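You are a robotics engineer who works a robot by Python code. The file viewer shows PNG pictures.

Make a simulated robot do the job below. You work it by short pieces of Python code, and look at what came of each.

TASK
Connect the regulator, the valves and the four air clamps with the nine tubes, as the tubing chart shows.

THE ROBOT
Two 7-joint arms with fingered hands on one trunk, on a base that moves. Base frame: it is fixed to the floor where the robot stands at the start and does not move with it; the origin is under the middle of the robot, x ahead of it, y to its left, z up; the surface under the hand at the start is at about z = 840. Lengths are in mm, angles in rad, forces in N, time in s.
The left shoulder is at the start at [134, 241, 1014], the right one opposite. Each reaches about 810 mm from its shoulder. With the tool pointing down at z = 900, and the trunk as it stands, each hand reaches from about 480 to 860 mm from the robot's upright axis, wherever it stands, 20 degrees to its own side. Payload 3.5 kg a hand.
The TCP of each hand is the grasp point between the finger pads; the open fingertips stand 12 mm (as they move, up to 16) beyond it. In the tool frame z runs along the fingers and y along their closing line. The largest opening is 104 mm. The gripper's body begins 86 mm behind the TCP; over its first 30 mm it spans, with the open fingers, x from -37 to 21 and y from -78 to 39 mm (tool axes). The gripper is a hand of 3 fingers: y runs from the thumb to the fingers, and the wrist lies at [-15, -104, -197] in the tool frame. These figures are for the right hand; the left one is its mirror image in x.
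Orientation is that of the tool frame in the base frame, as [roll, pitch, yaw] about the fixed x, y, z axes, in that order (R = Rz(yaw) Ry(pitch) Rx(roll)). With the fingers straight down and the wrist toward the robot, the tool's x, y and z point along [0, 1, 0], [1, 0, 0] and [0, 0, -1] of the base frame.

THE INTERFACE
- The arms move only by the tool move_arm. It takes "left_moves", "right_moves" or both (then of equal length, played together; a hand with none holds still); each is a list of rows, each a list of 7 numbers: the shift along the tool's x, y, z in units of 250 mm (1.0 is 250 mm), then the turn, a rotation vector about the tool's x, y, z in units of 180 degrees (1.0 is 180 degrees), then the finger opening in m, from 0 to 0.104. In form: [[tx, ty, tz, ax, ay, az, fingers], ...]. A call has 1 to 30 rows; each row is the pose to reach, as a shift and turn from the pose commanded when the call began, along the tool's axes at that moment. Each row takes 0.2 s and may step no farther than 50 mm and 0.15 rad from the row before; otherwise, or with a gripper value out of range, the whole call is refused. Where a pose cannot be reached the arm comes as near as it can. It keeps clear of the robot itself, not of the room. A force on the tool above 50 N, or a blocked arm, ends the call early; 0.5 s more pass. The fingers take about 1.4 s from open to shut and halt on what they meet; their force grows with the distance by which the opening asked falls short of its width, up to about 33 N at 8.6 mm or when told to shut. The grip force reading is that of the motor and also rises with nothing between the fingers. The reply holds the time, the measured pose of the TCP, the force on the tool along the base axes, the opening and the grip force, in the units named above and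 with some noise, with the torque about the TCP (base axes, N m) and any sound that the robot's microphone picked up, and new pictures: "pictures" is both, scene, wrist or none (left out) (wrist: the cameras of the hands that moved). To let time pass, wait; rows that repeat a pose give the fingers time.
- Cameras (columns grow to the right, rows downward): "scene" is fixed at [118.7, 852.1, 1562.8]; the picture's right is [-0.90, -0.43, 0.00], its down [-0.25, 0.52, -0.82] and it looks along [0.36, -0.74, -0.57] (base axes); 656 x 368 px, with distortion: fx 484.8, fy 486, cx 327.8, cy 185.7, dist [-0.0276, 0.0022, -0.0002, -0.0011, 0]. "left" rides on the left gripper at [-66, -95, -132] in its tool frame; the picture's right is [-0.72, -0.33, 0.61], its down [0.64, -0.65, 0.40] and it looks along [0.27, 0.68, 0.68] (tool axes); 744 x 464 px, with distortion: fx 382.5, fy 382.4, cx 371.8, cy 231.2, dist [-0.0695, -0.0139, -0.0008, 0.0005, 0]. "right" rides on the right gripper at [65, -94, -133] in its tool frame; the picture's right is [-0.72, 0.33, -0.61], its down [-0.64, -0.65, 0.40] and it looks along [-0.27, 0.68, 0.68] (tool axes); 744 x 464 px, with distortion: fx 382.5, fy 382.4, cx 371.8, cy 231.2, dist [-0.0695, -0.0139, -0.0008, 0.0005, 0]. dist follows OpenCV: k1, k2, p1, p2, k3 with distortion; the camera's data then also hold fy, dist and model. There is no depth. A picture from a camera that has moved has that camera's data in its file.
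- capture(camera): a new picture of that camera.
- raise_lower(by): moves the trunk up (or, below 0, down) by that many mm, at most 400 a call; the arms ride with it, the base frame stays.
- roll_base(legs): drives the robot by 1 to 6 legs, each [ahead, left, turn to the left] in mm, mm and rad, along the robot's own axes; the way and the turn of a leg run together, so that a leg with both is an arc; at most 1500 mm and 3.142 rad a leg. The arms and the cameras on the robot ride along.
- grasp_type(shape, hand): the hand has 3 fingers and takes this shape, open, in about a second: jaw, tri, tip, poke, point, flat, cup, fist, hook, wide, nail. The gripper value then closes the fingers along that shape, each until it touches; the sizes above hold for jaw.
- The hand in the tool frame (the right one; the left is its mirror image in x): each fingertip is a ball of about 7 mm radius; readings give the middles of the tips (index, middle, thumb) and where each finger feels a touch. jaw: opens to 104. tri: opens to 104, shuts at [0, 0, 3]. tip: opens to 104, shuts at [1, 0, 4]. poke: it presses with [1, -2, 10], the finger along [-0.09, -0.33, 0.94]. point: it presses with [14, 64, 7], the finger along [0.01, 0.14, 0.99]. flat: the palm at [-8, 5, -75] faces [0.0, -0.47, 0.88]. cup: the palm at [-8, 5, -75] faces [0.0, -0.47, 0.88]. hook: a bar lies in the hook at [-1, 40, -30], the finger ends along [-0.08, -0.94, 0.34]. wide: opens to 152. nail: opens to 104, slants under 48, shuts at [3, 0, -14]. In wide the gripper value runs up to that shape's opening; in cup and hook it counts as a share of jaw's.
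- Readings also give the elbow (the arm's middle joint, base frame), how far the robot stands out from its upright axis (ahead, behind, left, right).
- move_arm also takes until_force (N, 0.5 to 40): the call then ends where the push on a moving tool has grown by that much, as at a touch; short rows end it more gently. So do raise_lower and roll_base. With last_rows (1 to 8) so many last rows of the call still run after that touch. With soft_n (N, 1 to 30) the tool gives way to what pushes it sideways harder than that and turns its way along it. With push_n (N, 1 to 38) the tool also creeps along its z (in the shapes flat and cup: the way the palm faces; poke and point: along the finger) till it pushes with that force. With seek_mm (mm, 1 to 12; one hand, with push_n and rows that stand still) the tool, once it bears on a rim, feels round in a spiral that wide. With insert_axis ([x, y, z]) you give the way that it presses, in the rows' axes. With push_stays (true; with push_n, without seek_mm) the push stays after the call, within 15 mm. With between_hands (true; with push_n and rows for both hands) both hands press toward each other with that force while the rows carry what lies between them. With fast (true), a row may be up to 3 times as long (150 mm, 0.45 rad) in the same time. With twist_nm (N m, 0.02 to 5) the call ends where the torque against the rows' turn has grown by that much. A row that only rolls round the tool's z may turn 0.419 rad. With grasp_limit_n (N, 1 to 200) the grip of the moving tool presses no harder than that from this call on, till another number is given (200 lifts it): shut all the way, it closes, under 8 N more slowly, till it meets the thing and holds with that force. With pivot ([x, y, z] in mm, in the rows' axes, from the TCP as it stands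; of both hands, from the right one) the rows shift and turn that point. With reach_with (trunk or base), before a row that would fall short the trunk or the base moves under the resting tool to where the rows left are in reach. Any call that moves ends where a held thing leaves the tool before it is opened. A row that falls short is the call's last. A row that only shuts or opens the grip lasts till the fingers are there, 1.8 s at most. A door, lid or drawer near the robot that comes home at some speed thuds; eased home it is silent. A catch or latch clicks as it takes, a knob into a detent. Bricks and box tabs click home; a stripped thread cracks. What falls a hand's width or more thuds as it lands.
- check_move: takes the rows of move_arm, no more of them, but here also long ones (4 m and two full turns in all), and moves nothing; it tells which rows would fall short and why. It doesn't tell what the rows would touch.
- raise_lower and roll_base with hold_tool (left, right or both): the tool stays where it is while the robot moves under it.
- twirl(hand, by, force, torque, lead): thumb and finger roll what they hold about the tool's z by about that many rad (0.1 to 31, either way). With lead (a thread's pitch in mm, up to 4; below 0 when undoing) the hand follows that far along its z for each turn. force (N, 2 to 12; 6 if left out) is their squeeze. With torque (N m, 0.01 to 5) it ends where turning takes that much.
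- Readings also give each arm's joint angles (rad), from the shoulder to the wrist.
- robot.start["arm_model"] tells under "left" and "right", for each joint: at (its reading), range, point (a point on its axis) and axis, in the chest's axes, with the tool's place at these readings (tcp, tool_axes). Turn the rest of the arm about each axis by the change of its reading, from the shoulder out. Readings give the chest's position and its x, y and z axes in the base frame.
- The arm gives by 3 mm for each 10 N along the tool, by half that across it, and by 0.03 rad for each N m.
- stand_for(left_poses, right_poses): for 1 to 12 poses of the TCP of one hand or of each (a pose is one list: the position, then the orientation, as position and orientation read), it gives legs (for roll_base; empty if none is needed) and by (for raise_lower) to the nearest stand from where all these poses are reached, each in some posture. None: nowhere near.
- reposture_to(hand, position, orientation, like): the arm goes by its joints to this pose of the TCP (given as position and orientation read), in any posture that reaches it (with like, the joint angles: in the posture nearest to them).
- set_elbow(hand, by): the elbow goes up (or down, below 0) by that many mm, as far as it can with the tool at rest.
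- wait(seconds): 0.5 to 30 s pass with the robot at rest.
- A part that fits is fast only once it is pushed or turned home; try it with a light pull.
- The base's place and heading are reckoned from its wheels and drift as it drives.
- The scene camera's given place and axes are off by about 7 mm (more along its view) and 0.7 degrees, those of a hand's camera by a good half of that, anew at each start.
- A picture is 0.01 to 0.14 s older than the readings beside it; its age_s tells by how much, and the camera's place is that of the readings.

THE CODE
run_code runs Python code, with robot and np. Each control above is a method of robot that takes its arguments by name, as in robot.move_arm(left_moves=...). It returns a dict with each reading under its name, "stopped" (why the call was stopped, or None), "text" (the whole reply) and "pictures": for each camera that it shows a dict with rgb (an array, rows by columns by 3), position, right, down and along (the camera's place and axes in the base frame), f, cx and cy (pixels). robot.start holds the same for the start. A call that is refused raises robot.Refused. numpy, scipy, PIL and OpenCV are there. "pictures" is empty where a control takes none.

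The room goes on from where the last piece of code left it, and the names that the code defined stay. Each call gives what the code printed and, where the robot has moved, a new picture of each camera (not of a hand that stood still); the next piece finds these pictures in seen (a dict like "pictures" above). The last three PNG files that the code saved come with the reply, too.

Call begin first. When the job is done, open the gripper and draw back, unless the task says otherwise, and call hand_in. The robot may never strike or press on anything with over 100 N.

Request:
begin()

```text
The code runs in /workdir/runs/start0.
time: 0.0
left_position: [470.7, 42.9, 1197.8]
left_orientation: [3.141, 0.0, 1.571]
left_contact_force: [-0.5, 0.4, -0.5]
left_ft_torque: [0.0, -0.01, 0.02]
left_width: 103.5
left_grip_force: 0.1
left_shape: jaw
left_fingertips: [[-5.8, 58.4, 3.0], [11.2, 59.0, 3.8], [-0.1, -59.0, 1.6]]
left_joint angles: [2.655, 0.225, -1.168, 1.396, 1.609, -2.011, 1.204]
left_elbow: [344.6, 283.5, 1228.9]
right_position: [440.5, -353.0, 1102.6]
right_orientation: [3.141, 0.0, 1.571]
right_contact_force: [-0.4, -0.8, -0.1]
right_ft_torque: [0.03, 0.01, 0.02]
right_width: 103.8
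right_grip_force: 0.1
right_shape: jaw
right_fingertips: [[6.7, 57.9, 3.1], [-11.2, 59.7, 3.3], [-0.1, -58.8, 2.6]]
right_joint angles: [2.295, 1.211, -0.899, 1.96, 1.66, -2.011, 0.737]
right_elbow: [246.2, -512.5, 1079.1]
trunk travel left (down, up): [-115.0, 639.0]
robot x, y, heading: [1.2, 1.0, -0.003]
stands out: [547.0, 240.0, 354.0, 587.0]
chest position: [116.3, 0.7, 1020.6]
chest axes: [[0.9471, 0.0, -0.3209], [0.0, 1.0, 0.0], [0.3209, 0.0, 0.9471]]
at 0 s; pictures: scene, right, left
```

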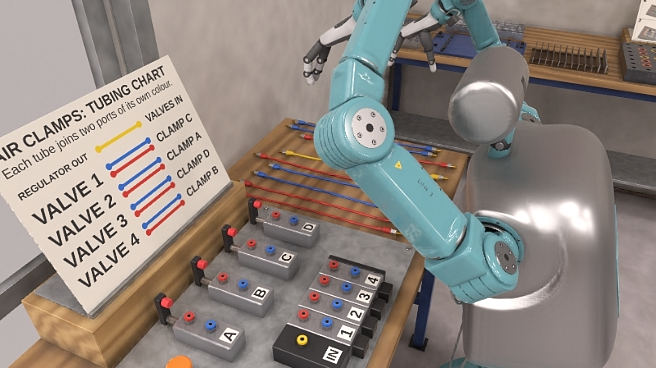

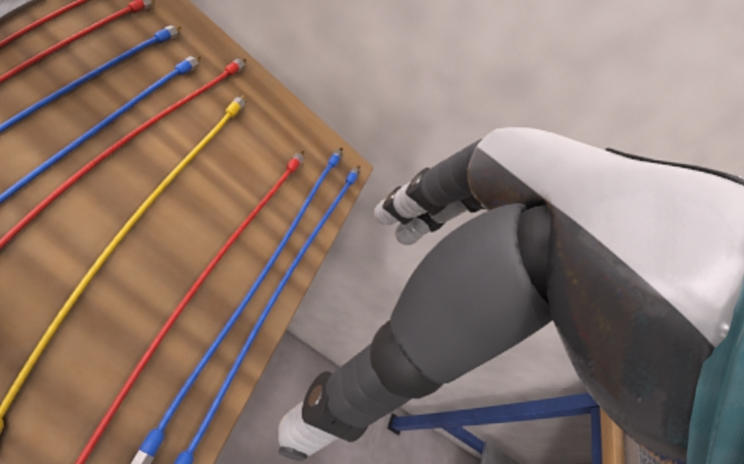

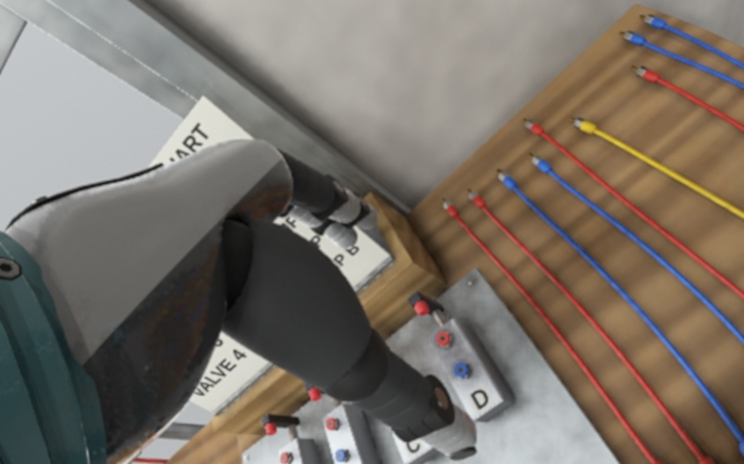

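```python
import numpy as np, cv2, json
from PIL import Image
s=robot.start
print(s.keys())
for k,v in s['pictures'].items():
    print(k,{a:b for a,b in v.items() if a!='rgb'})
print(s['arm_model'])
im=s['pictures']['scene']['rgb']
Image.fromarray(im).resize((656*3,368*3),Image.LANCZOS).save('scene.png')
```

```text
dict_keys(['stopped', 'text', 'time', 'left_position', 'left_orientation', 'left_contact_force', 'left_ft_torque', 'left_width', 'left_grip_force', 'left_shape', 'left_fingertips', 'left_joint angles', 'left_elbow', 'right_position', 'right_orientation', 'right_contact_force', 'right_ft_torque', 'right_width', 'right_grip_force', 'right_shape', 'right_fingertips', 'right_joint angles', 'right_elbow', 'trunk travel left (down, up)', 'robot x, y, heading', 'stands out', 'chest position', 'chest axes', 'pictures', 'arm_model'])
scene {'position': array([ 118.7,  852.1, 1562.8]), 'right': array([-0.9011, -0.4335,  0.    ]), 'down': array([-0.2486,  0.5167, -0.8192]), 'along': array([ 0.3552, -0.7382, -0.5734]), 'f': 484.8, 'cx': 327.8, 'cy': 185.7, 'fy': 486.0, 'dist': array([-0.0276,  0.0022, -0.0002, -0.0011,  0.    ]), 'model': 'radial', 'age_s': 0.114}
right {'position': array([ 344.5, -288. , 1234.1]), 'right': array([ 0.3274, -0.719 ,  0.6131]), 'down': array([-0.6527, -0.6412, -0.4035]), 'along': array([ 0.6833, -0.268 , -0.6792]), 'f': 382.5, 'cx': 371.8, 'cy': 231.2, 'fy': 382.4, 'dist': array([-0.0695, -0.0139, -0.0008,  0.0005,  0.    ]), 'model': 'radial', 'age_s': 0.103}
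left {'position': array([ 376.4,  -25.5, 1328.4]), 'right': array([-0.3246, -0.7191, -0.6144]), 'down': array([-0.6537,  0.6401, -0.4037]), 'along': array([ 0.6836,  0.2706, -0.6778]), 'f': 382.5, 'cx': 371.8, 'cy': 231.2, 'fy': 382.4, 'dist': array([-0.0695, -0.0139, -0.0008,  0.0005,  0.    ]), 'model': 'radial', 'age_s': 0.1}
{'left': {'at': [2.65465, 0.22445, -1.16797, 1.39696, 1.60954, -2.0101, 1.2034], 'range': [[-1.15192, 2.96706], [-0.40143, 2.56563], [-2.56563, 2.56563], [0.03491, 2.51327], [-2.86234, 2.86234], [-2.00713, 2.00713], [-3.00197, 3.00197]], 'point': [[20.0, 173.5, 0.0], [20.0, 240.5, 0.0], [61.3, 260.7, 78.0], [150.4, 281.9, 270.3], [149.6, 217.4, 338.2], [117.8, 57.4, 434.3], [163.2, 57.5, 403.3]], 'axis': [[0.0, -1.0, 0.0], [-0.8838, 0.0, 0.4679], [-0.4561, -0.2226, -0.8616], [0.8539, -0.3821, -0.3533], [0.1679, 0.8449, -0.5079], [-0.5253, -0.3593, -0.7713], [-0.8264, -0.0006, 0.5631]], 'slides': [False, False, False, False, False, False, False], 'tcp': [280.0, 42.5, 281.0], 'tool_axes': [[-0.0006, 1.0, 0.0002], [0.947, 0.0005, 0.3211], [0.3211, 0.0004, -0.947]]}, 'right': {'at': [2.29581, 1.21178, -0.89884, 1.95913, 1.66016, -2.0101, 0.73705], 'range': [[-1.15192, 2.96706], [-0.40143, 2.56563], [-2.56563, 2.56563], [0.03491, 2.51327], [-2.86234, 2.86234], [-2.00713, 2.00713], [-3.00197, 3.00197]], 'point': [[20.0, -173.5, 0.0], [20.0, -240.5, 0.0], [43.8, -325.2, 21.1], [103.2, -515.0, 97.6], [114.0, -482.7, 184.8], [118.9, -367.4, 334.8], [164.3, -367.4, 303.9]], 'axis': [[0.0, -1.0, 0.0], [0.6631, 0.0, -0.7485], [0.2629, -0.9363, 0.2329], [-0.9552, -0.2187, 0.1993], [0.026, 0.609, 0.7927], [0.3788, -0.7399, 0.556], [0.8263, -0.0003, -0.5633]], 'slides': [False, False, False, False, False, False, False], 'tcp': [281.1, -352.4, 181.5], 'tool_axes':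 [[-0.0003, 1.0, -0.0009], [0.9471, 0.0005, 0.3209], [0.3209, -0.0007, -0.9471]]}}
at 0 s; pictures: scene.png
```

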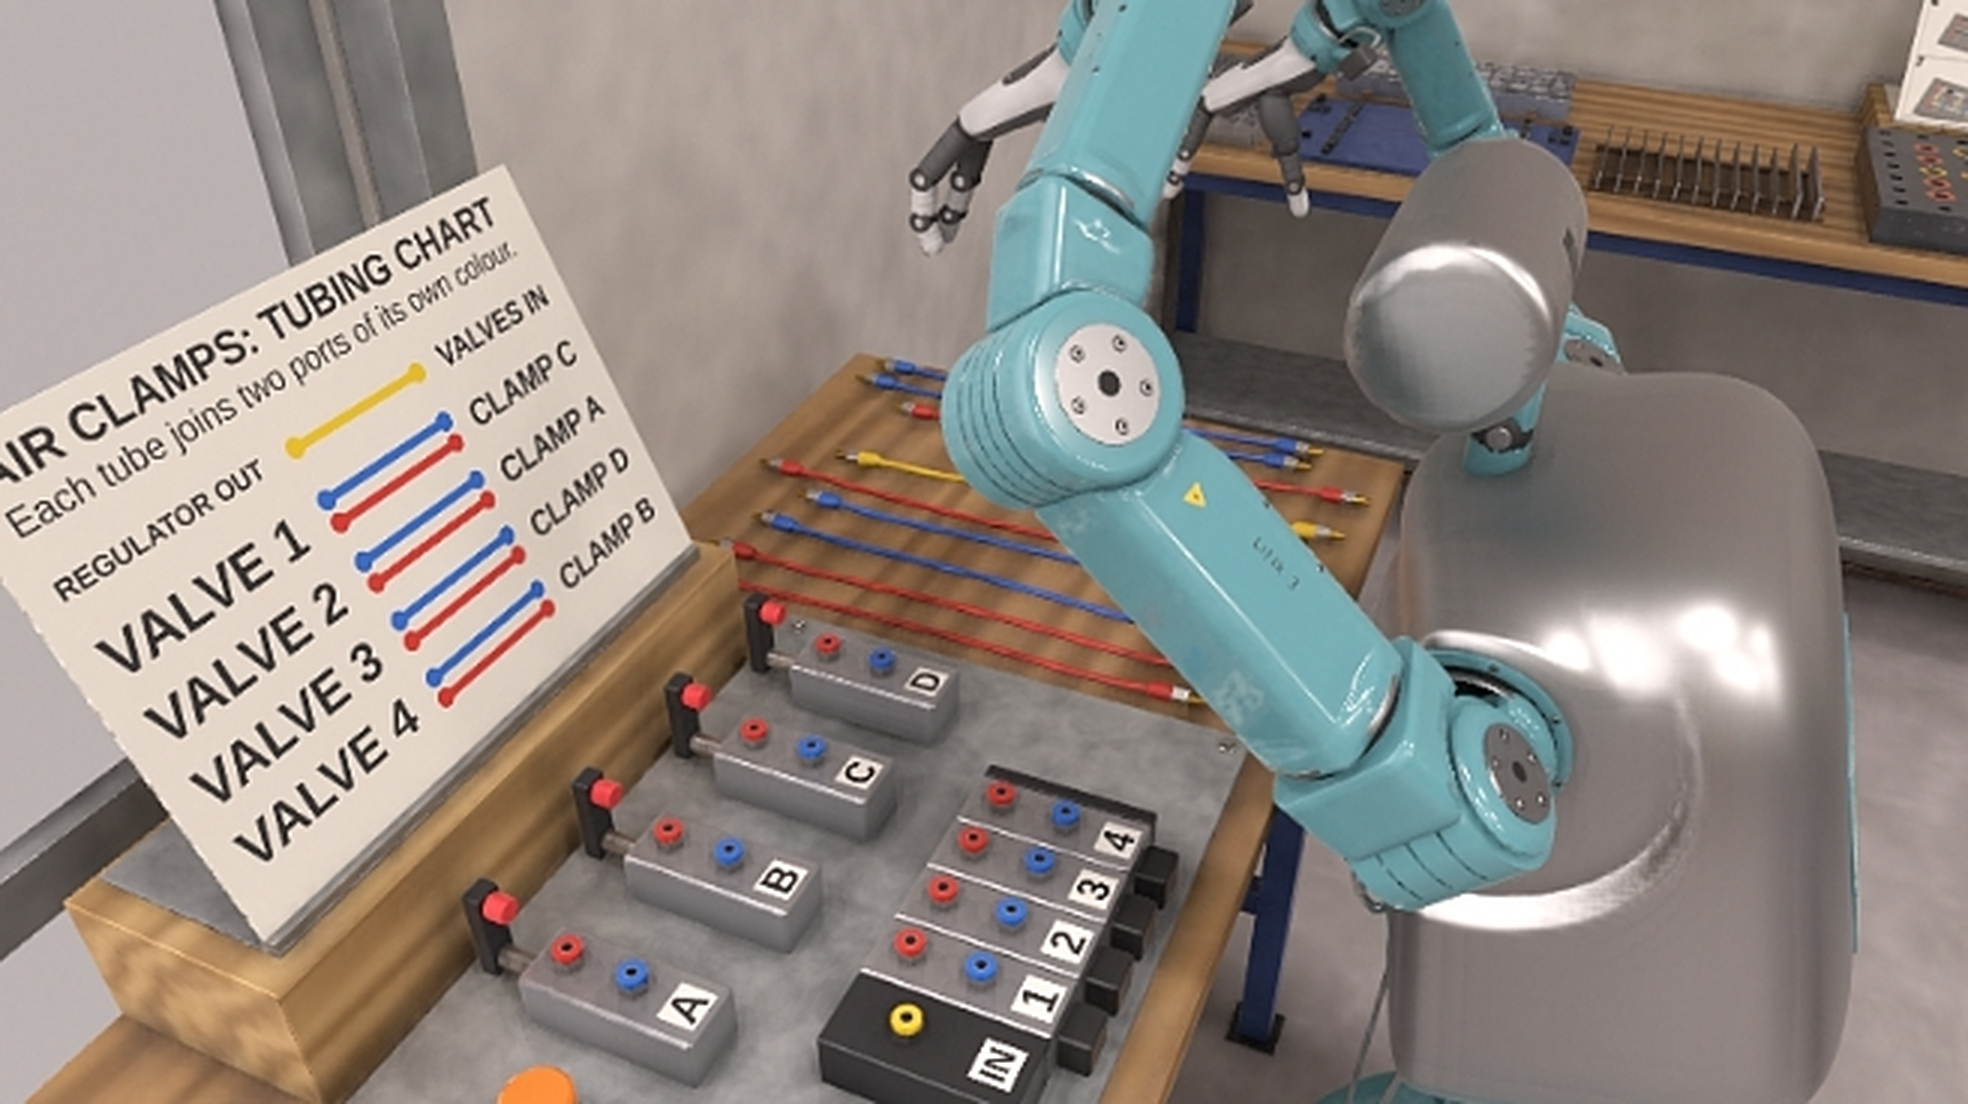

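```python
from scipy.spatial.transform import Rotation as Rot
np.set_printoptions(precision=1,suppress=True,linewidth=150)
def Kd(c):
    return np.array([[c['f'],0,c['cx']],[0,c.get('fy',c['f']),c['cy']],[0,0,1.]]),np.array(c['dist'],float)
def camR(c): 
    return np.array([c['right'],c['down'],c['along']]).T
def ray(c,u,v):
    K,d=Kd(c)
    p=cv2.undistortPointsIter(np.array([[[u,v]]],float),K,d,None,None,(3,50,1e-9))[0,0]
    r=camR(c)@np.array([p[0],p[1],1.]); return np.array(c['position'],float),r/np.linalg.norm(r)
def onz(c,u,v,z):
    o,r=ray(c,u,v); return o+r*(z-o[2])/r[2]
def proj(c,P):
    K,d=Kd(c); P=np.atleast_2d(np.array(P,float))
    q=(P-c['position'])@camR(c)
    return cv2.projectPoints(q,np.zeros(3),np.zeros(3),K,d)[0][:,0]
def tri(obs):
    A=np.zeros((3,3));b=np.zeros(3);rs=[]
    for c,u,v in obs:
        o,r=ray(c,u,v);M=np.eye(3)-np.outer(r,r);A+=M;b+=M@o;rs.append((o,M))
    p=np.linalg.solve(A,b); return p,[round(float(np.linalg.norm(M@(p-o))),1) for o,M in rs]
S=s['pictures']['scene'];L=s['pictures']['left'];Rr=s['pictures']['right']
print('D red',tri([(S,828/3,644/3),(L,444,339)]))
print('D blue',tri([(S,881/3,659/3),(L,461,370)]))
print('yellow plug',tri([(S,868/3,459/3),(L,588,127),(Rr,234,108)]))
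for n,(u,v) in dict(Ar=(567,948),Ab=(631,973),Br=(668,830),Bb=(729,851),Cr=(754,730),Cb=(811,746),Dr=(828,644),Db=(881,659),IN=(906,1018),r1=(910,942),b1=(981,966),r2=(943,888),b2=(1011,911),r3=(973,838),b3=(1039,859),r4=(1001,793),b4=(1065,813),knob=(538,1090)).items():
    print(n,onz(S,u/3,v/3,885))
for u,v in [(452,210),(478,200),(509,182),(543,165),(536,129),(588,127),(650,77),(637,40),(658,23)]:
    print(onz(L,u,v,847))
for u,v in [(138,5),(163,35),(185,66),(234,67),(234,108),(294,163),(334,160),(352,177),(152,441)]:
    print(onz(Rr,u,v,847))
for u,v in [(1160,690),(1305,530),(1335,496),(1275,460),(1290,445),(1405,462),(858,354),(1140,1100)]:
    print(onz(S,u/3,v/3,847))
```

```text
D red (array([593. , 130.1, 882.4]), [2.6, 2.6])
D blue (array([547.3, 129.5, 883.4]), [3.1, 3.1])
yellow plug (array([ 739. , -189.3,  838.6]), [6.0, 10.7, 6.7])
Ar [585.8 446.9 885. ]
Ab [540.7 445.2 885. ]
Br [588.8 342.  885. ]
Bb [543.3 340.2 885. ]
Cr [591.6 237.1 885. ]
Cb [547.4 233.9 885. ]
Dr [594.4 132.  885. ]
Db [550.  130.3 885. ]
IN [382.6 403.6 885. ]
r1 [406.  354.9 885. ]
b1 [360.5 352.6 885. ]
r2 [407.5 308.9 885. ]
b2 [362.2 307.5 885. ]
r3 [409.4 263.2 885. ]
b3 [364.1 261.5 885. ]
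r4 [410.5 218.7 885. ]
b4 [365.2 217.4 885. ]
knob [538.1 530.6 885. ]
[776.3  25.9 847. ]
[757.7 -15.2 847. ]
[745.9 -66.9 847. ]
[ 729.9 -117.4  847. ]
[ 790.4 -150.9  847. ]
[ 730.2 -196.7  847. ]
[ 726.3 -301.   847. ]
[ 791.9 -343.   847. ]
[ 789.6 -381.9  847. ]
[758.   -2.3 847. ]
[747.4 -55.  847. ]
[ 731.8 -105.   847. ]
[ 796.  -139.4  847. ]
[ 734.2 -184.8  847. ]
[ 732.2 -291.2  847. ]
[ 794.5 -332.8  847. ]
[ 793.9 -370.7  847. ]
[ 375.4 -349.   847. ]
[364.9  30.7 847. ]
[ 324.1 -230.1  847. ]
[ 314.3 -296.6  847. ]
[ 381.9 -334.2  847. ]
[ 376.8 -367.6  847. ]
[ 269.3 -384.6  847. ]
[ 847.5 -352.5  847. ]
[252.6 370.6 847. ]
at 0 s; pictures: none, as the robot has not moved
```

```python
import time
ST={'r':s}
def upd(r):
    ST['r']=r; return r
def pose(h,r=None):
    r=r or ST['r']
    return np.array(r[h+'_position'],float),Rot.from_euler('xyz',r[h+'_orientation']).as_matrix()
CMD={h:pose(h) for h in('left','right')}
GR={'left':0.104,'right':0.104}
def rows_for(p0,R0,way,g0,step=40,astep=0.13):
    rows=[];p=p0;R=R0;g=g0
    for w in way:
        p1,R1=np.array(w[0],float),w[1]; g1=w[2] if len(w)>2 and w[2] is not None else g
        rv=Rot.from_matrix(R.T@R1).as_rotvec()
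        n=max(1,int(np.ceil(max(np.linalg.norm(p1-p)/step,np.linalg.norm(rv)/astep))))
        for i in range(1,n+1):
            t=i/n
            rows.append((p+(p1-p)*t,R@Rot.from_rotvec(rv*t).as_matrix(),g1))
        p,R,g=p1,R1,g1
    return rows
def rel(p0,R0,rows):
    return [list(map(float,list(R0.T@(p-p0)/250)+list(Rot.from_matrix(R0.T@R).as_rotvec()/np.pi)+[g])) for p,R,g in rows]
def brief(r,h):
    p,R=pose(h,r)
    return f"t{r['time']:.0f} {h} p{p} F{np.array(r[h+'_contact_force'])} w{r[h+'_width']} g{r[h+'_grip_force']} stop:{r['stopped']}"
def extra(r):
    keys=[k for k in r.keys()]
    return [l for l in r['text'].split('\n') if not any(l.startswith(k+':') for k in s.keys())]
def mv(h,way,step=40,astep=0.13,pics='none',quiet=False,**kw):
    if not isinstance(way,list): way=[way]
    rows=rows_for(*CMD[h],way,GR[h],step,astep)
    r=None
    while rows:
        ch,rows=rows[:30],rows[30:]
        r=upd(robot.move_arm(**{h+'_moves':rel(*CMD[h],ch)},pictures=pics if not rows else 'none',**kw))
        GR[h]=ch[-1][2]
        p,R=pose(h,r)
        err=np.linalg.norm(p-ch[-1][0]); aerr=Rot.from_matrix(R.T@ch[-1][1]).magnitude()
        if r['stopped'] or 'push_n' in kw or 'soft_n' in kw or err>8 or aerr>0.06:
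            CMD[h]=(p,R)
            if not quiet: print('  !',round(err,1),round(aerr,3),r['stopped'],extra(r))
            break
        CMD[h]=(ch[-1][0],ch[-1][1])
    if not quiet: print(brief(r,h))
    return r
def chk(h,way):
    if not isinstance(way,list): way=[way]
    rows=[(np.array(w[0],float),w[1],GR[h]) for w in way]
    r=robot.check_move(**{h+'_moves':rel(*CMD[h],rows)})
    return r['text']
def Rz(a): return Rot.from_euler('z',a,degrees=True).as_matrix()
def Ry(a): return Rot.from_euler('y',a,degrees=True).as_matrix()
def Rx(a): return Rot.from_euler('x',a,degrees=True).as_matrix()
R0=np.array([[0,1,0],[1,0,0],[0,0,-1.]]).T
def save(im,name,z=2,box=None):
    if isinstance(im,dict): im=im['rgb']
    if box is not None:
        x0,y0,x1,y1=[int(round(b)) for b in box]; im=np.array(Image.fromarray(im).crop((x0,y0,x1,y1)))
    Image.fromarray(im).resize((int(im.shape[1]*z),int(im.shape[0]*z)),Image.BICUBIC).save(name)
print(chk('left',([560,330,1120],R0)))
print(chk('right',([560,-330,1020],R0)))
```

```text
every row is in reach
left fingertips at the last pose, as now bent (base frame): [[618.0, 324.0, 1116.0], [619.0, 341.0, 1115.0], [501.0, 330.0, 1117.0]]
every row is in reach
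right fingertips at the last pose, as now bent (base frame): [[618.0, -323.0, 1017.0], [619.0, -340.0, 1016.0], [501.0, -329.0, 1018.0]]
at 0 s; pictures: scene
```

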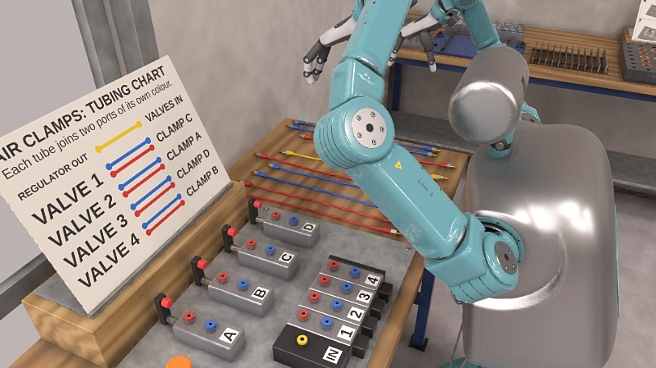

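```python
SH=[]  # stored shots
def shot(h):
    r=robot.capture(camera=h); c=r['pictures'][h]; SH.append(c); return c
SH+= [L,Rr]
Rl=Rz(25)@R0
for w in [([470,300,1198],R0),([400,520,1130],Rl)]:
    print(chk('left',w))
Rq=Rz(-40)@R0
print(chk('right',([420,-353,1080],Rq)))
```

```text
every row is in reach
left fingertips at the last pose, as now bent (base frame): [[528.0, 294.0, 1194.0], [529.0, 311.0, 1193.0], [411.0, 300.0, 1195.0]]
left hand would fall short: row 1 (row 1: joint 1, 6 at its end (1 is at the shoulder); short by 157.0 mm and 0.14 rad; another posture of the arm reaches the last pose; with reach_with the robot looks for a place from which the rows are in reach)
left fingertips at the last pose, as now bent (base frame): [[455.0, 539.0, 1126.0], [449.0, 554.0, 1125.0], [347.0, 495.0, 1127.0]]
right hand would fall short: row 1 (row 1: joint 1, 6 at its end (1 is at the shoulder); short by 6.0 mm and 0.14 rad; another posture of the arm reaches the last pose; with reach_with the robot looks for a place from which the rows are in reach)
right fingertips at the last pose, as now bent (base frame): [[468.0, -385.0, 1077.0], [458.0, -399.0, 1076.0], [374.0, -314.0, 1078.0]]
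at 0 s; pictures: scene
```

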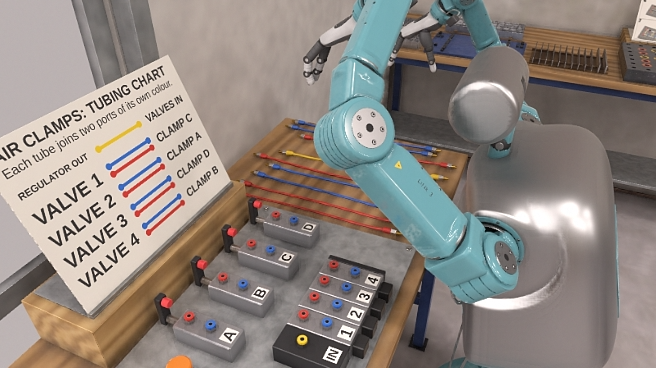

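```python
from scipy.optimize import least_squares
AM=s['arm_model']
def fk_c(h,q,full=False):
    m=AM[h];R=np.eye(3);t=np.zeros(3);pts=[];axs=[]
    for i in range(7):
        p=np.array(m['point'][i]);a=np.array(m['axis'][i]);a=a/np.linalg.norm(a)
        pts.append(R@p+t);axs.append(R@a)
        th=q[i]-m['at'][i];K=np.array([[0,-a[2],a[1]],[a[2],0,-a[0]],[-a[1],a[0],0]])
        Ri=np.eye(3)+np.sin(th)*K+(1-np.cos(th))*K@K
        t=R@(p-Ri@p)+t;R=R@Ri
    P=R@np.array(m['tcp'])+t;T=R@np.array(m['tool_axes']).T
    return (P,T,np.array(pts),np.array(axs)) if full else (P,T)
def chest(r=None):
    r=r or ST['r']; return np.array(r['chest position'],float),np.array(r['chest axes'],float).T
def fk(h,q,ch=None):
    c,C=ch or chest();P,T=fk_c(h,q);return c+C@P,C@T
print(fk('left',s['left_joint angles']))
r=upd(robot.raise_lower(by=150)); print(r['text'])
print(fk('left',r['left_joint angles']))
CMD={h:pose(h) for h in('left','right')}
```

```text
(array([ 471.9,   43.7, 1197.2]), array([[-0.,  1.,  0.],
       [ 1.,  0., -0.],
       [-0.,  0., -1.]]))
time: 2.4
left_position: [471.2, 42.6, 1345.4]
left_orientation: [-3.136, 0.0, 1.57]
left_contact_force: [-0.3, 0.6, -0.7]
left_ft_torque: [0.01, 0.0, 0.02]
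left_width: 103.5
left_grip_force: 0.1
left_shape: jaw
left_fingertips: [[-5.8, 58.4, 3.0], [11.2, 59.0, 3.8], [-0.1, -59.0, 1.6]]
left_joint angles: [2.375, 0.145, -1.1, 1.204, 1.395, -2.012, 1.021]
left_elbow: [309.8, 259.6, 1356.7]
right_position: [440.3, -351.4, 1251.5]
right_orientation: [3.141, 0.002, 1.573]
right_contact_force: [0.2, -0.6, 0.7]
right_ft_torque: [0.01, 0.03, -0.01]
right_width: 103.8
right_grip_force: 0.0
right_shape: jaw
right_fingertips: [[6.7, 57.9, 3.1], [-11.2, 59.7, 3.3], [-0.1, -58.8, 2.6]]
right_joint angles: [1.967, 1.075, -0.799, 1.812, 1.471, -2.009, 0.637]
right_elbow: [228.5, -496.3, 1222.6]
trunk travel left (down, up): [-265.0, 489.0]
robot x, y, heading: [1.3, 1.0, -0.003]
stands out: [547.0, 240.0, 334.0, 571.0]
chest position: [56.7, 0.6, 1169.6]
chest axes: [[0.9874, 0.0, -0.1583], [0.0, 1.0, 0.0], [0.1583, 0.0, 0.9874]]
(array([ 470.9,   42.8, 1345.8]), array([[-0.,  1., -0.],
       [ 1.,  0.,  0.],
       [ 0., -0., -1.]]))
at 2 s; pictures: scene, right, left
```

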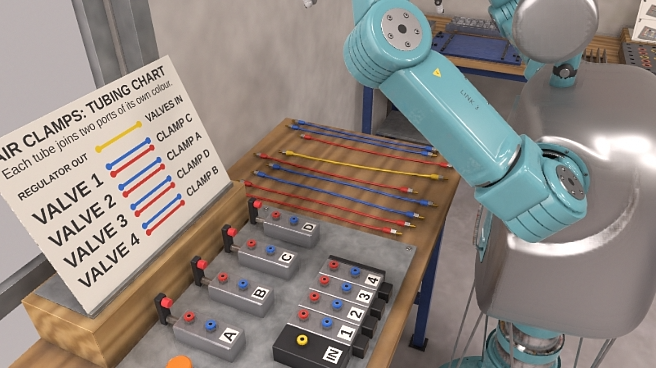

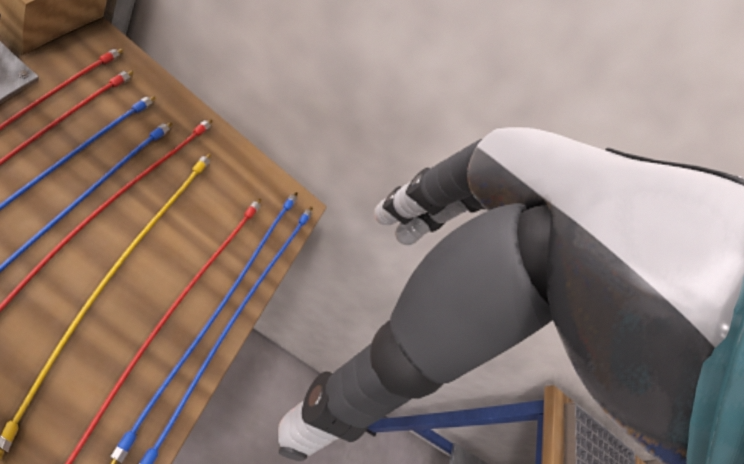

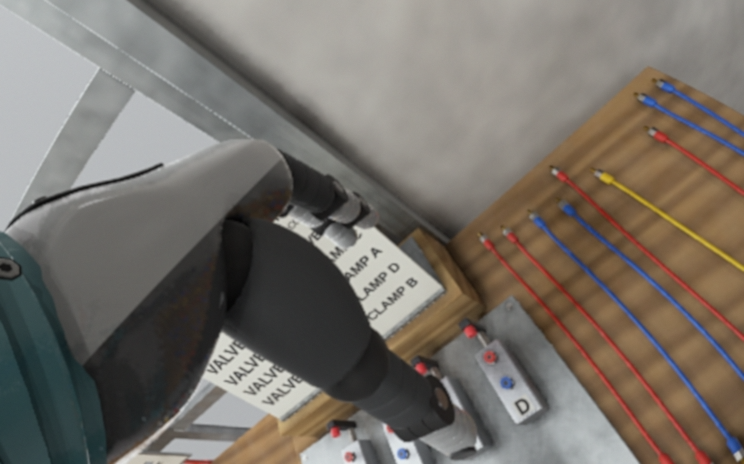

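```python
SH+=[seen['left'],seen['right']]; S0=seen['scene']
save(S0,'scene.png',4,(230,100,480,260))
LO=np.array([x[0] for x in AM['left']['range']]);HI=np.array([x[1] for x in AM['left']['range']])
def ik(h,P,T,q0,ch=None,it=60,center=0.0):
    c,C=ch or chest();Pc=C.T@(np.array(P,float)-c);Tc=C.T@T;q=np.clip(np.array(q0,float),LO,HI)
    mid=(LO+HI)/2;half=(HI-LO)/2
    for k in range(it):
        p,R,pts,axs=fk_c(h,q,True)
        e=np.r_[(Pc-p)/300,Rot.from_matrix(Tc@R.T).as_rotvec()]
        J=np.vstack([np.cross(axs,p-pts).T/300,axs.T])
        if np.linalg.norm(e)<1e-4 and (center==0 or k>25): break
        Ji=J.T@np.linalg.inv(J@J.T+1e-3*np.eye(6));dq=Ji@e
        fr=((q<=LO+1e-6)&(dq<0))|((q>=HI-1e-6)&(dq>0))
        if fr.any():
            J=J.copy();J[:,fr]=0;Ji=J.T@np.linalg.inv(J@J.T+1e-3*np.eye(6));dq=Ji@e
        if center and k<it-12:
            g=-((q-mid)/half)**5*center; g[fr]=0
            dq=dq+(np.eye(7)-Ji@J)@g
        n=np.abs(dq).max()
        q=np.clip(q+dq*min(1,0.4/max(n,1e-9)),LO,HI)
    p,R,pts,axs=fk_c(h,q,True)
    return q,np.linalg.norm(Pc-p),Rot.from_matrix(Tc@R.T).magnitude(),np.min(np.r_[q-LO,HI-q]),c+C@pts[3]
def qn(h): return np.array(ST['r'][h+'_joint angles'])
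def camtool(h):
    m=1 if h=='right' else -1
    return np.array([65.*m+(0 if m==1 else -1),-94-(m<0),-133+(m<0)])
Rl=Rz(35)@R0
print(chk('left',[([500,330,1250],R0),([480,520,1150],Rl)]))
print(ik('left',[480,520,1150],Rl,qn('left'),center=0.3))
```

```text
every row is in reach
left fingertips at the last pose, as now bent (base frame): [[531.0, 548.0, 1149.0], [522.0, 563.0, 1148.0], [432.0, 486.0, 1150.0]]
(array([ 2. ,  1.4, -1.3,  1.7,  1.2, -1.7,  0.8]), np.float64(0.00010509882495751204), 4.1393868912784186e-07, np.float64(0.3056448169131274), array([ 156. ,  531.6, 1198.9]))
at 2 s; pictures: scene, scene.png
```

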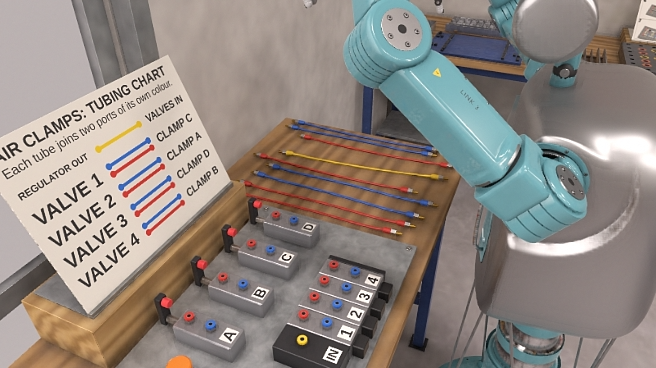

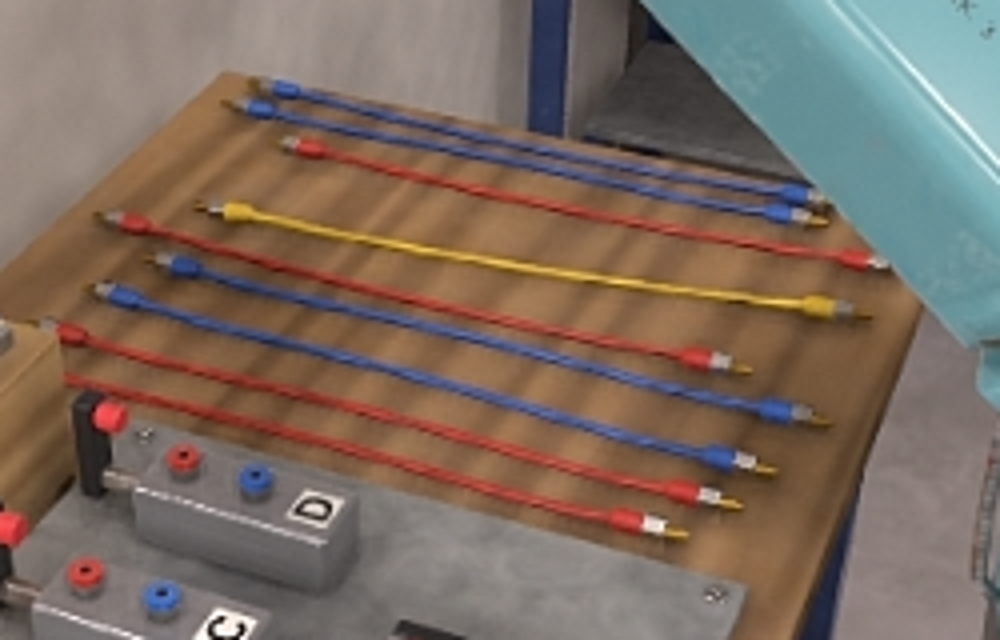

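```python
r=mv('left',[([500,330,1250],R0),([480,520,1150],Rl)]); c1=shot('left')
print(chk('right',([560,-300,1000],R0)))
r=mv('right',([560,-300,1000],R0)); c2=shot('right')
```

```text
t6 left p[ 480.7  519.8 1150.9] F[ 0.4 -0.7  0.6] w103.5 g0.1 stop:None
every row is in reach
right fingertips at the last pose, as now bent (base frame): [[618.0, -295.0, 998.0], [619.0, -312.0, 997.0], [501.0, -301.0, 999.0]]
t8 right p[ 560.9 -299.8 1003.2] F[0.4 0.1 0.8] w103.5 g0.0 stop:None
at 8 s; pictures: scene, right, left
```

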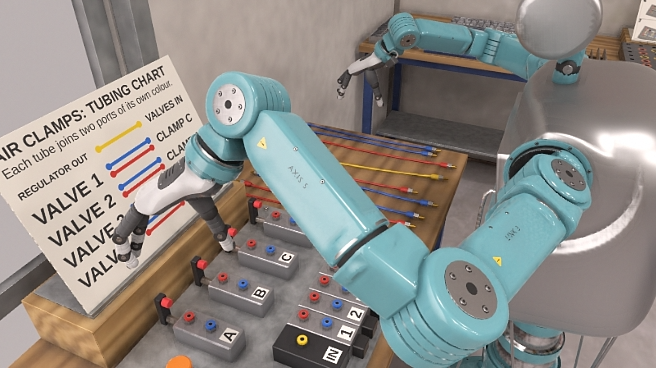

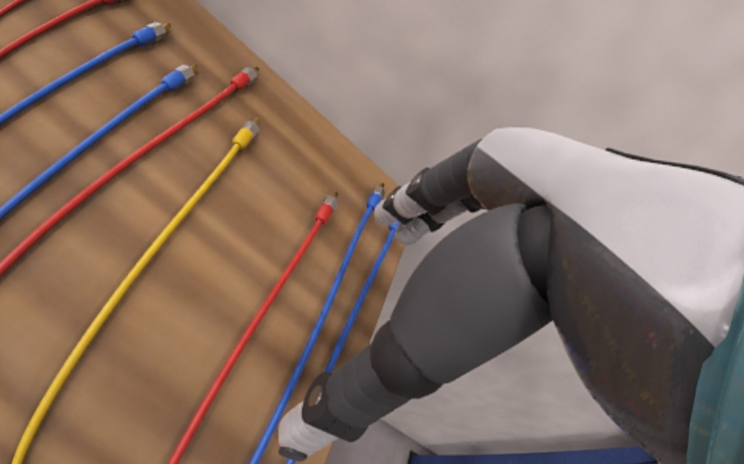

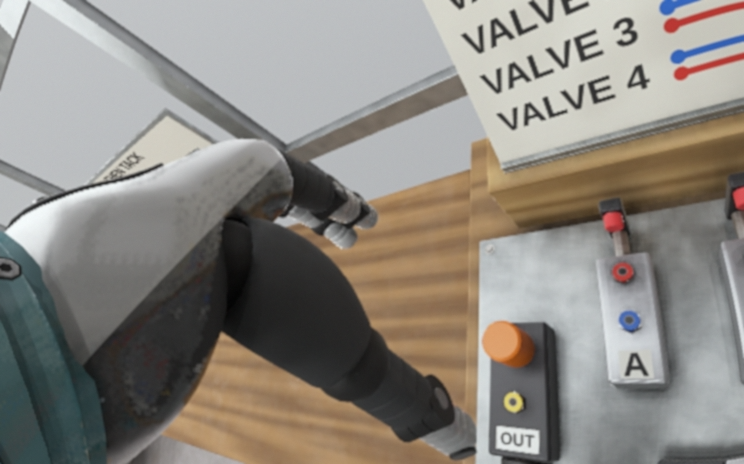

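```python
print('OUT',onz(c1,513,402,883),'Ar',tri([(c1,623,272),(S,567/3,948/3)]),tri([(c1,629,320),(S,631/3,973/3)]))
save(c2,'a.png',5,(120,0,400,240))
Rl2=Rz(20)@R0
print(chk('left',([450,400,1100],Rl2)))
print(chk('right',([700,-260,930],R0)))
```

```text
OUT [459.2 549.7 883. ] Ar (array([585.8, 444.9, 882.4]), [1.6, 1.6]) (array([539.2, 444.3, 884.4]), [1.9, 1.9])
every row is in reach
left fingertips at the last pose, as now bent (base frame): [[507.0, 414.0, 1099.0], [502.0, 430.0, 1098.0], [395.0, 380.0, 1099.0]]
every row is in reach
right fingertips at the last pose, as now bent (base frame): [[758.0, -255.0, 928.0], [759.0, -272.0, 927.0], [641.0, -261.0, 929.0]]
at 8 s; pictures: scene, a.png
```

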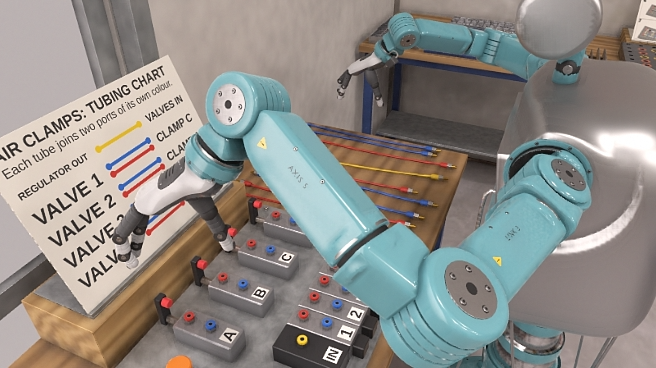

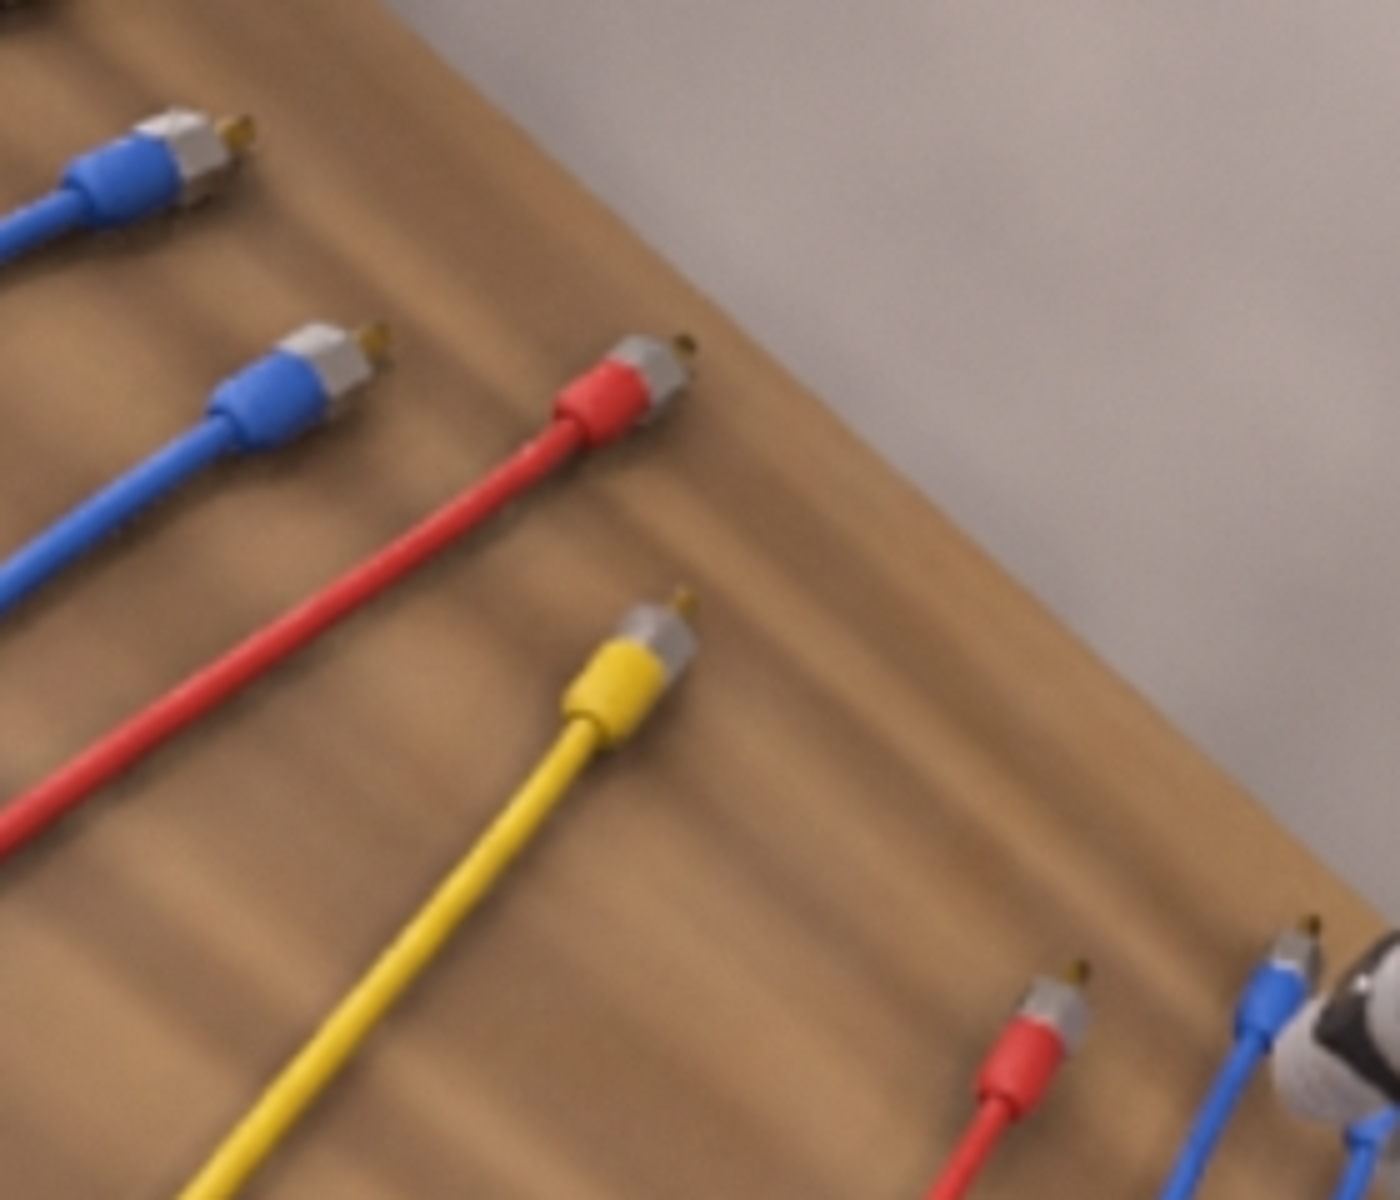

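```python
r=mv('left',([450,400,1100],Rl2)); c3=shot('left')
r=upd(robot.grasp_type(shape='tip',hand='right')); print(r['right_fingertips'],r['right_width'])
r=mv('right',([700,-260,930],R0,0.03)); c4=shot('right'); print(r['right_fingertips'])
save(c4,'a.png',2)
```

```text
t9 left p[ 447.9  398.6 1104.8] F[-0.2  0.1  0.1] w103.5 g0.2 stop:None
[[0.1, 57.9, 2.3], [-9.1, -3.1, -43.3], [-0.1, -58.8, 2.6]] 97.8
t12 right p[ 697.4 -262.9  931.3] F[-0.1 -0.4  0.9] w30.3 g0.0 stop:None
[[1.1, 18.9, 3.2], [-8.0, -3.1, -47.0], [-0.3, -24.2, 2.9]]
at 11 s; pictures: scene, right, left, a.png
```

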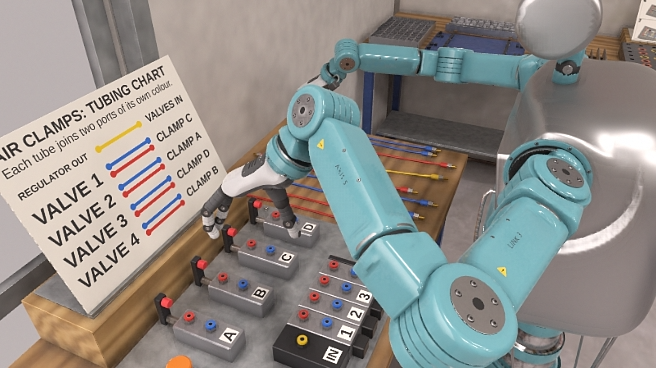

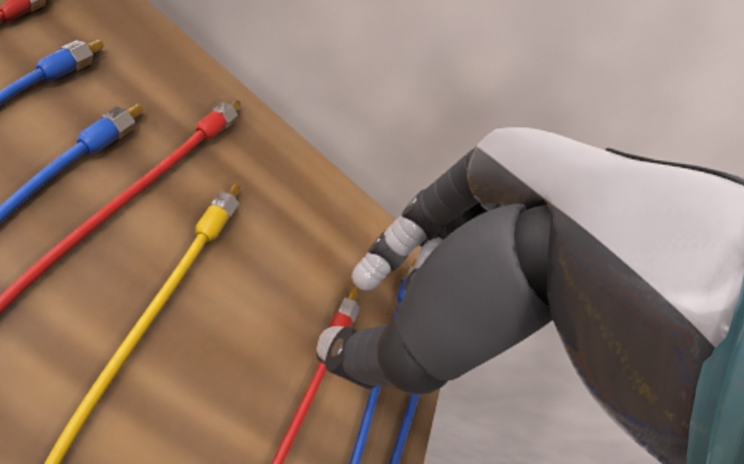

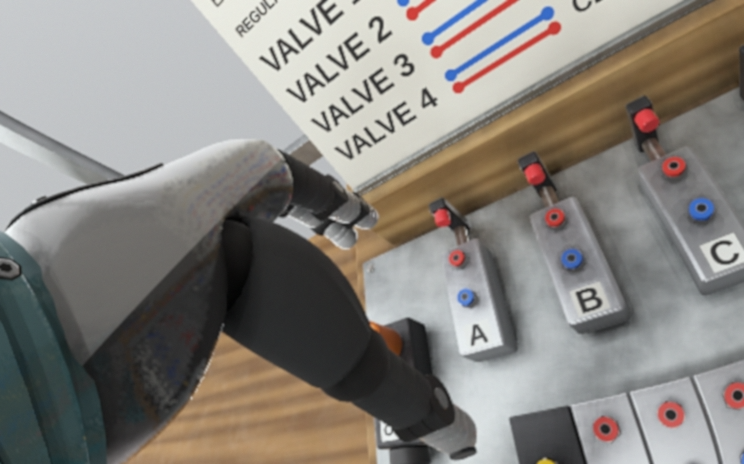

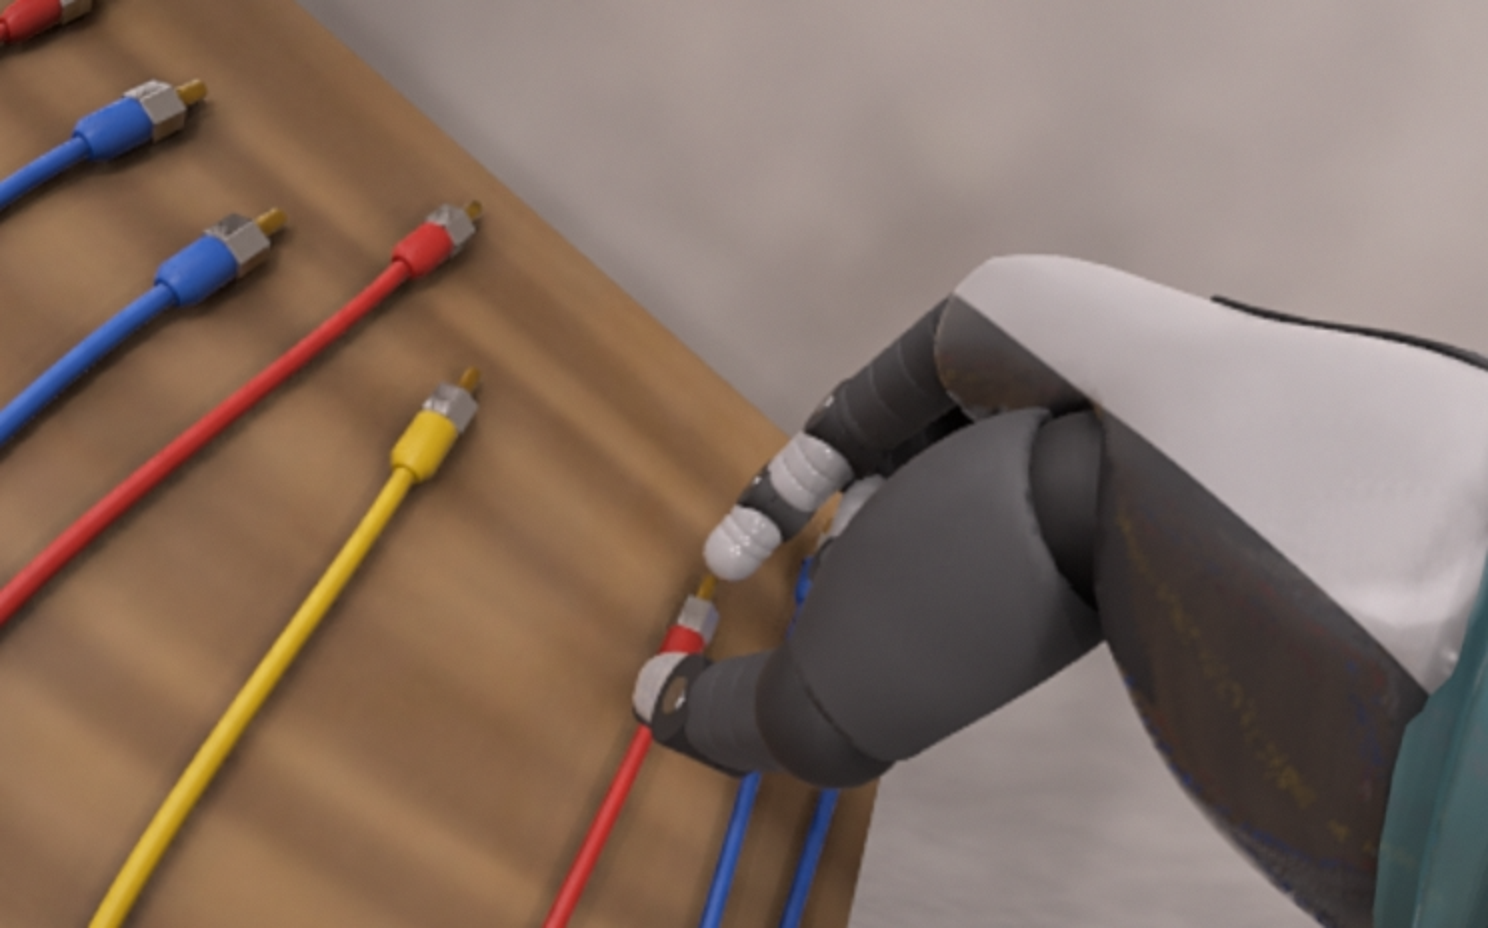

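```python
save(c3,'a.png',5,(500,130,744,450))
# chart corners / block
print('chart bottom-left',tri([(c1,502,167),(S,268/3,950/3)]))
print('block top front-left',tri([(c1,492,195),(S,275/3,995/3)]))
print('chart bottom right',tri([(L,392,260),(S,697/3,550/3)]))
print('chart top right',tri([(L,204,96),(S,502/3,166/3)]))
print('knob',tri([(c1,502,340),(S,538/3,1092/3)]))
print('clamp pad B',tri([(c3,535,173),(S,607/3,795/3)]))
print('board corner',tri([(L,472,283),(S,799/3,625/3)]))
for n,(u,v) in dict(stemtip=(143,107),hexfront=(128,118),sleevefront=(111,128),sleeveback=(83,145)).items(): print(n,onz(c4,u,v,848))
for n,(u,v) in dict(stemtip=(238,184),hexfront=(228,199),sleevefront=(217,213),sleeveback=(203,236),l=(196,226),r=(216,240)).items(): print(n,onz(c4,u,v,848))
```

```text
chart bottom-left (array([703.8, 547. , 929.1]), [0.5, 0.5])
block top front-left (array([679.4, 563.6, 920.3]), [3.1, 3.1])
chart bottom right (array([709.5, 125.7, 930.8]), [1.4, 1.4])
chart top right (array([ 830.1,  129.3, 1217.5]), [2.3, 2.3])
knob (array([513.1, 548.6, 921.8]), [1.4, 1.4])
clamp pad B (array([638.8, 340.1, 895. ]), [2.1, 2.1])
board corner (array([660.7,  68.1, 834.3]), [2.8, 2.8])
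stemtip [ 765.6 -104.4  848. ]
hexfront [ 751.8 -105.3  848. ]
sleevefront [ 738.5 -104.9  848. ]
sleeveback [ 718.2 -104.4  848. ]
stemtip [ 768.1 -179.9  848. ]
hexfront [ 753.5 -182.1  848. ]
sleevefront [ 739.9 -183.2  848. ]
sleeveback [ 721.3 -186.5  848. ]
l [ 723.6 -179.6  848. ]
r [ 724.6 -193.7  848. ]
at 11 s; pictures: a.png
```

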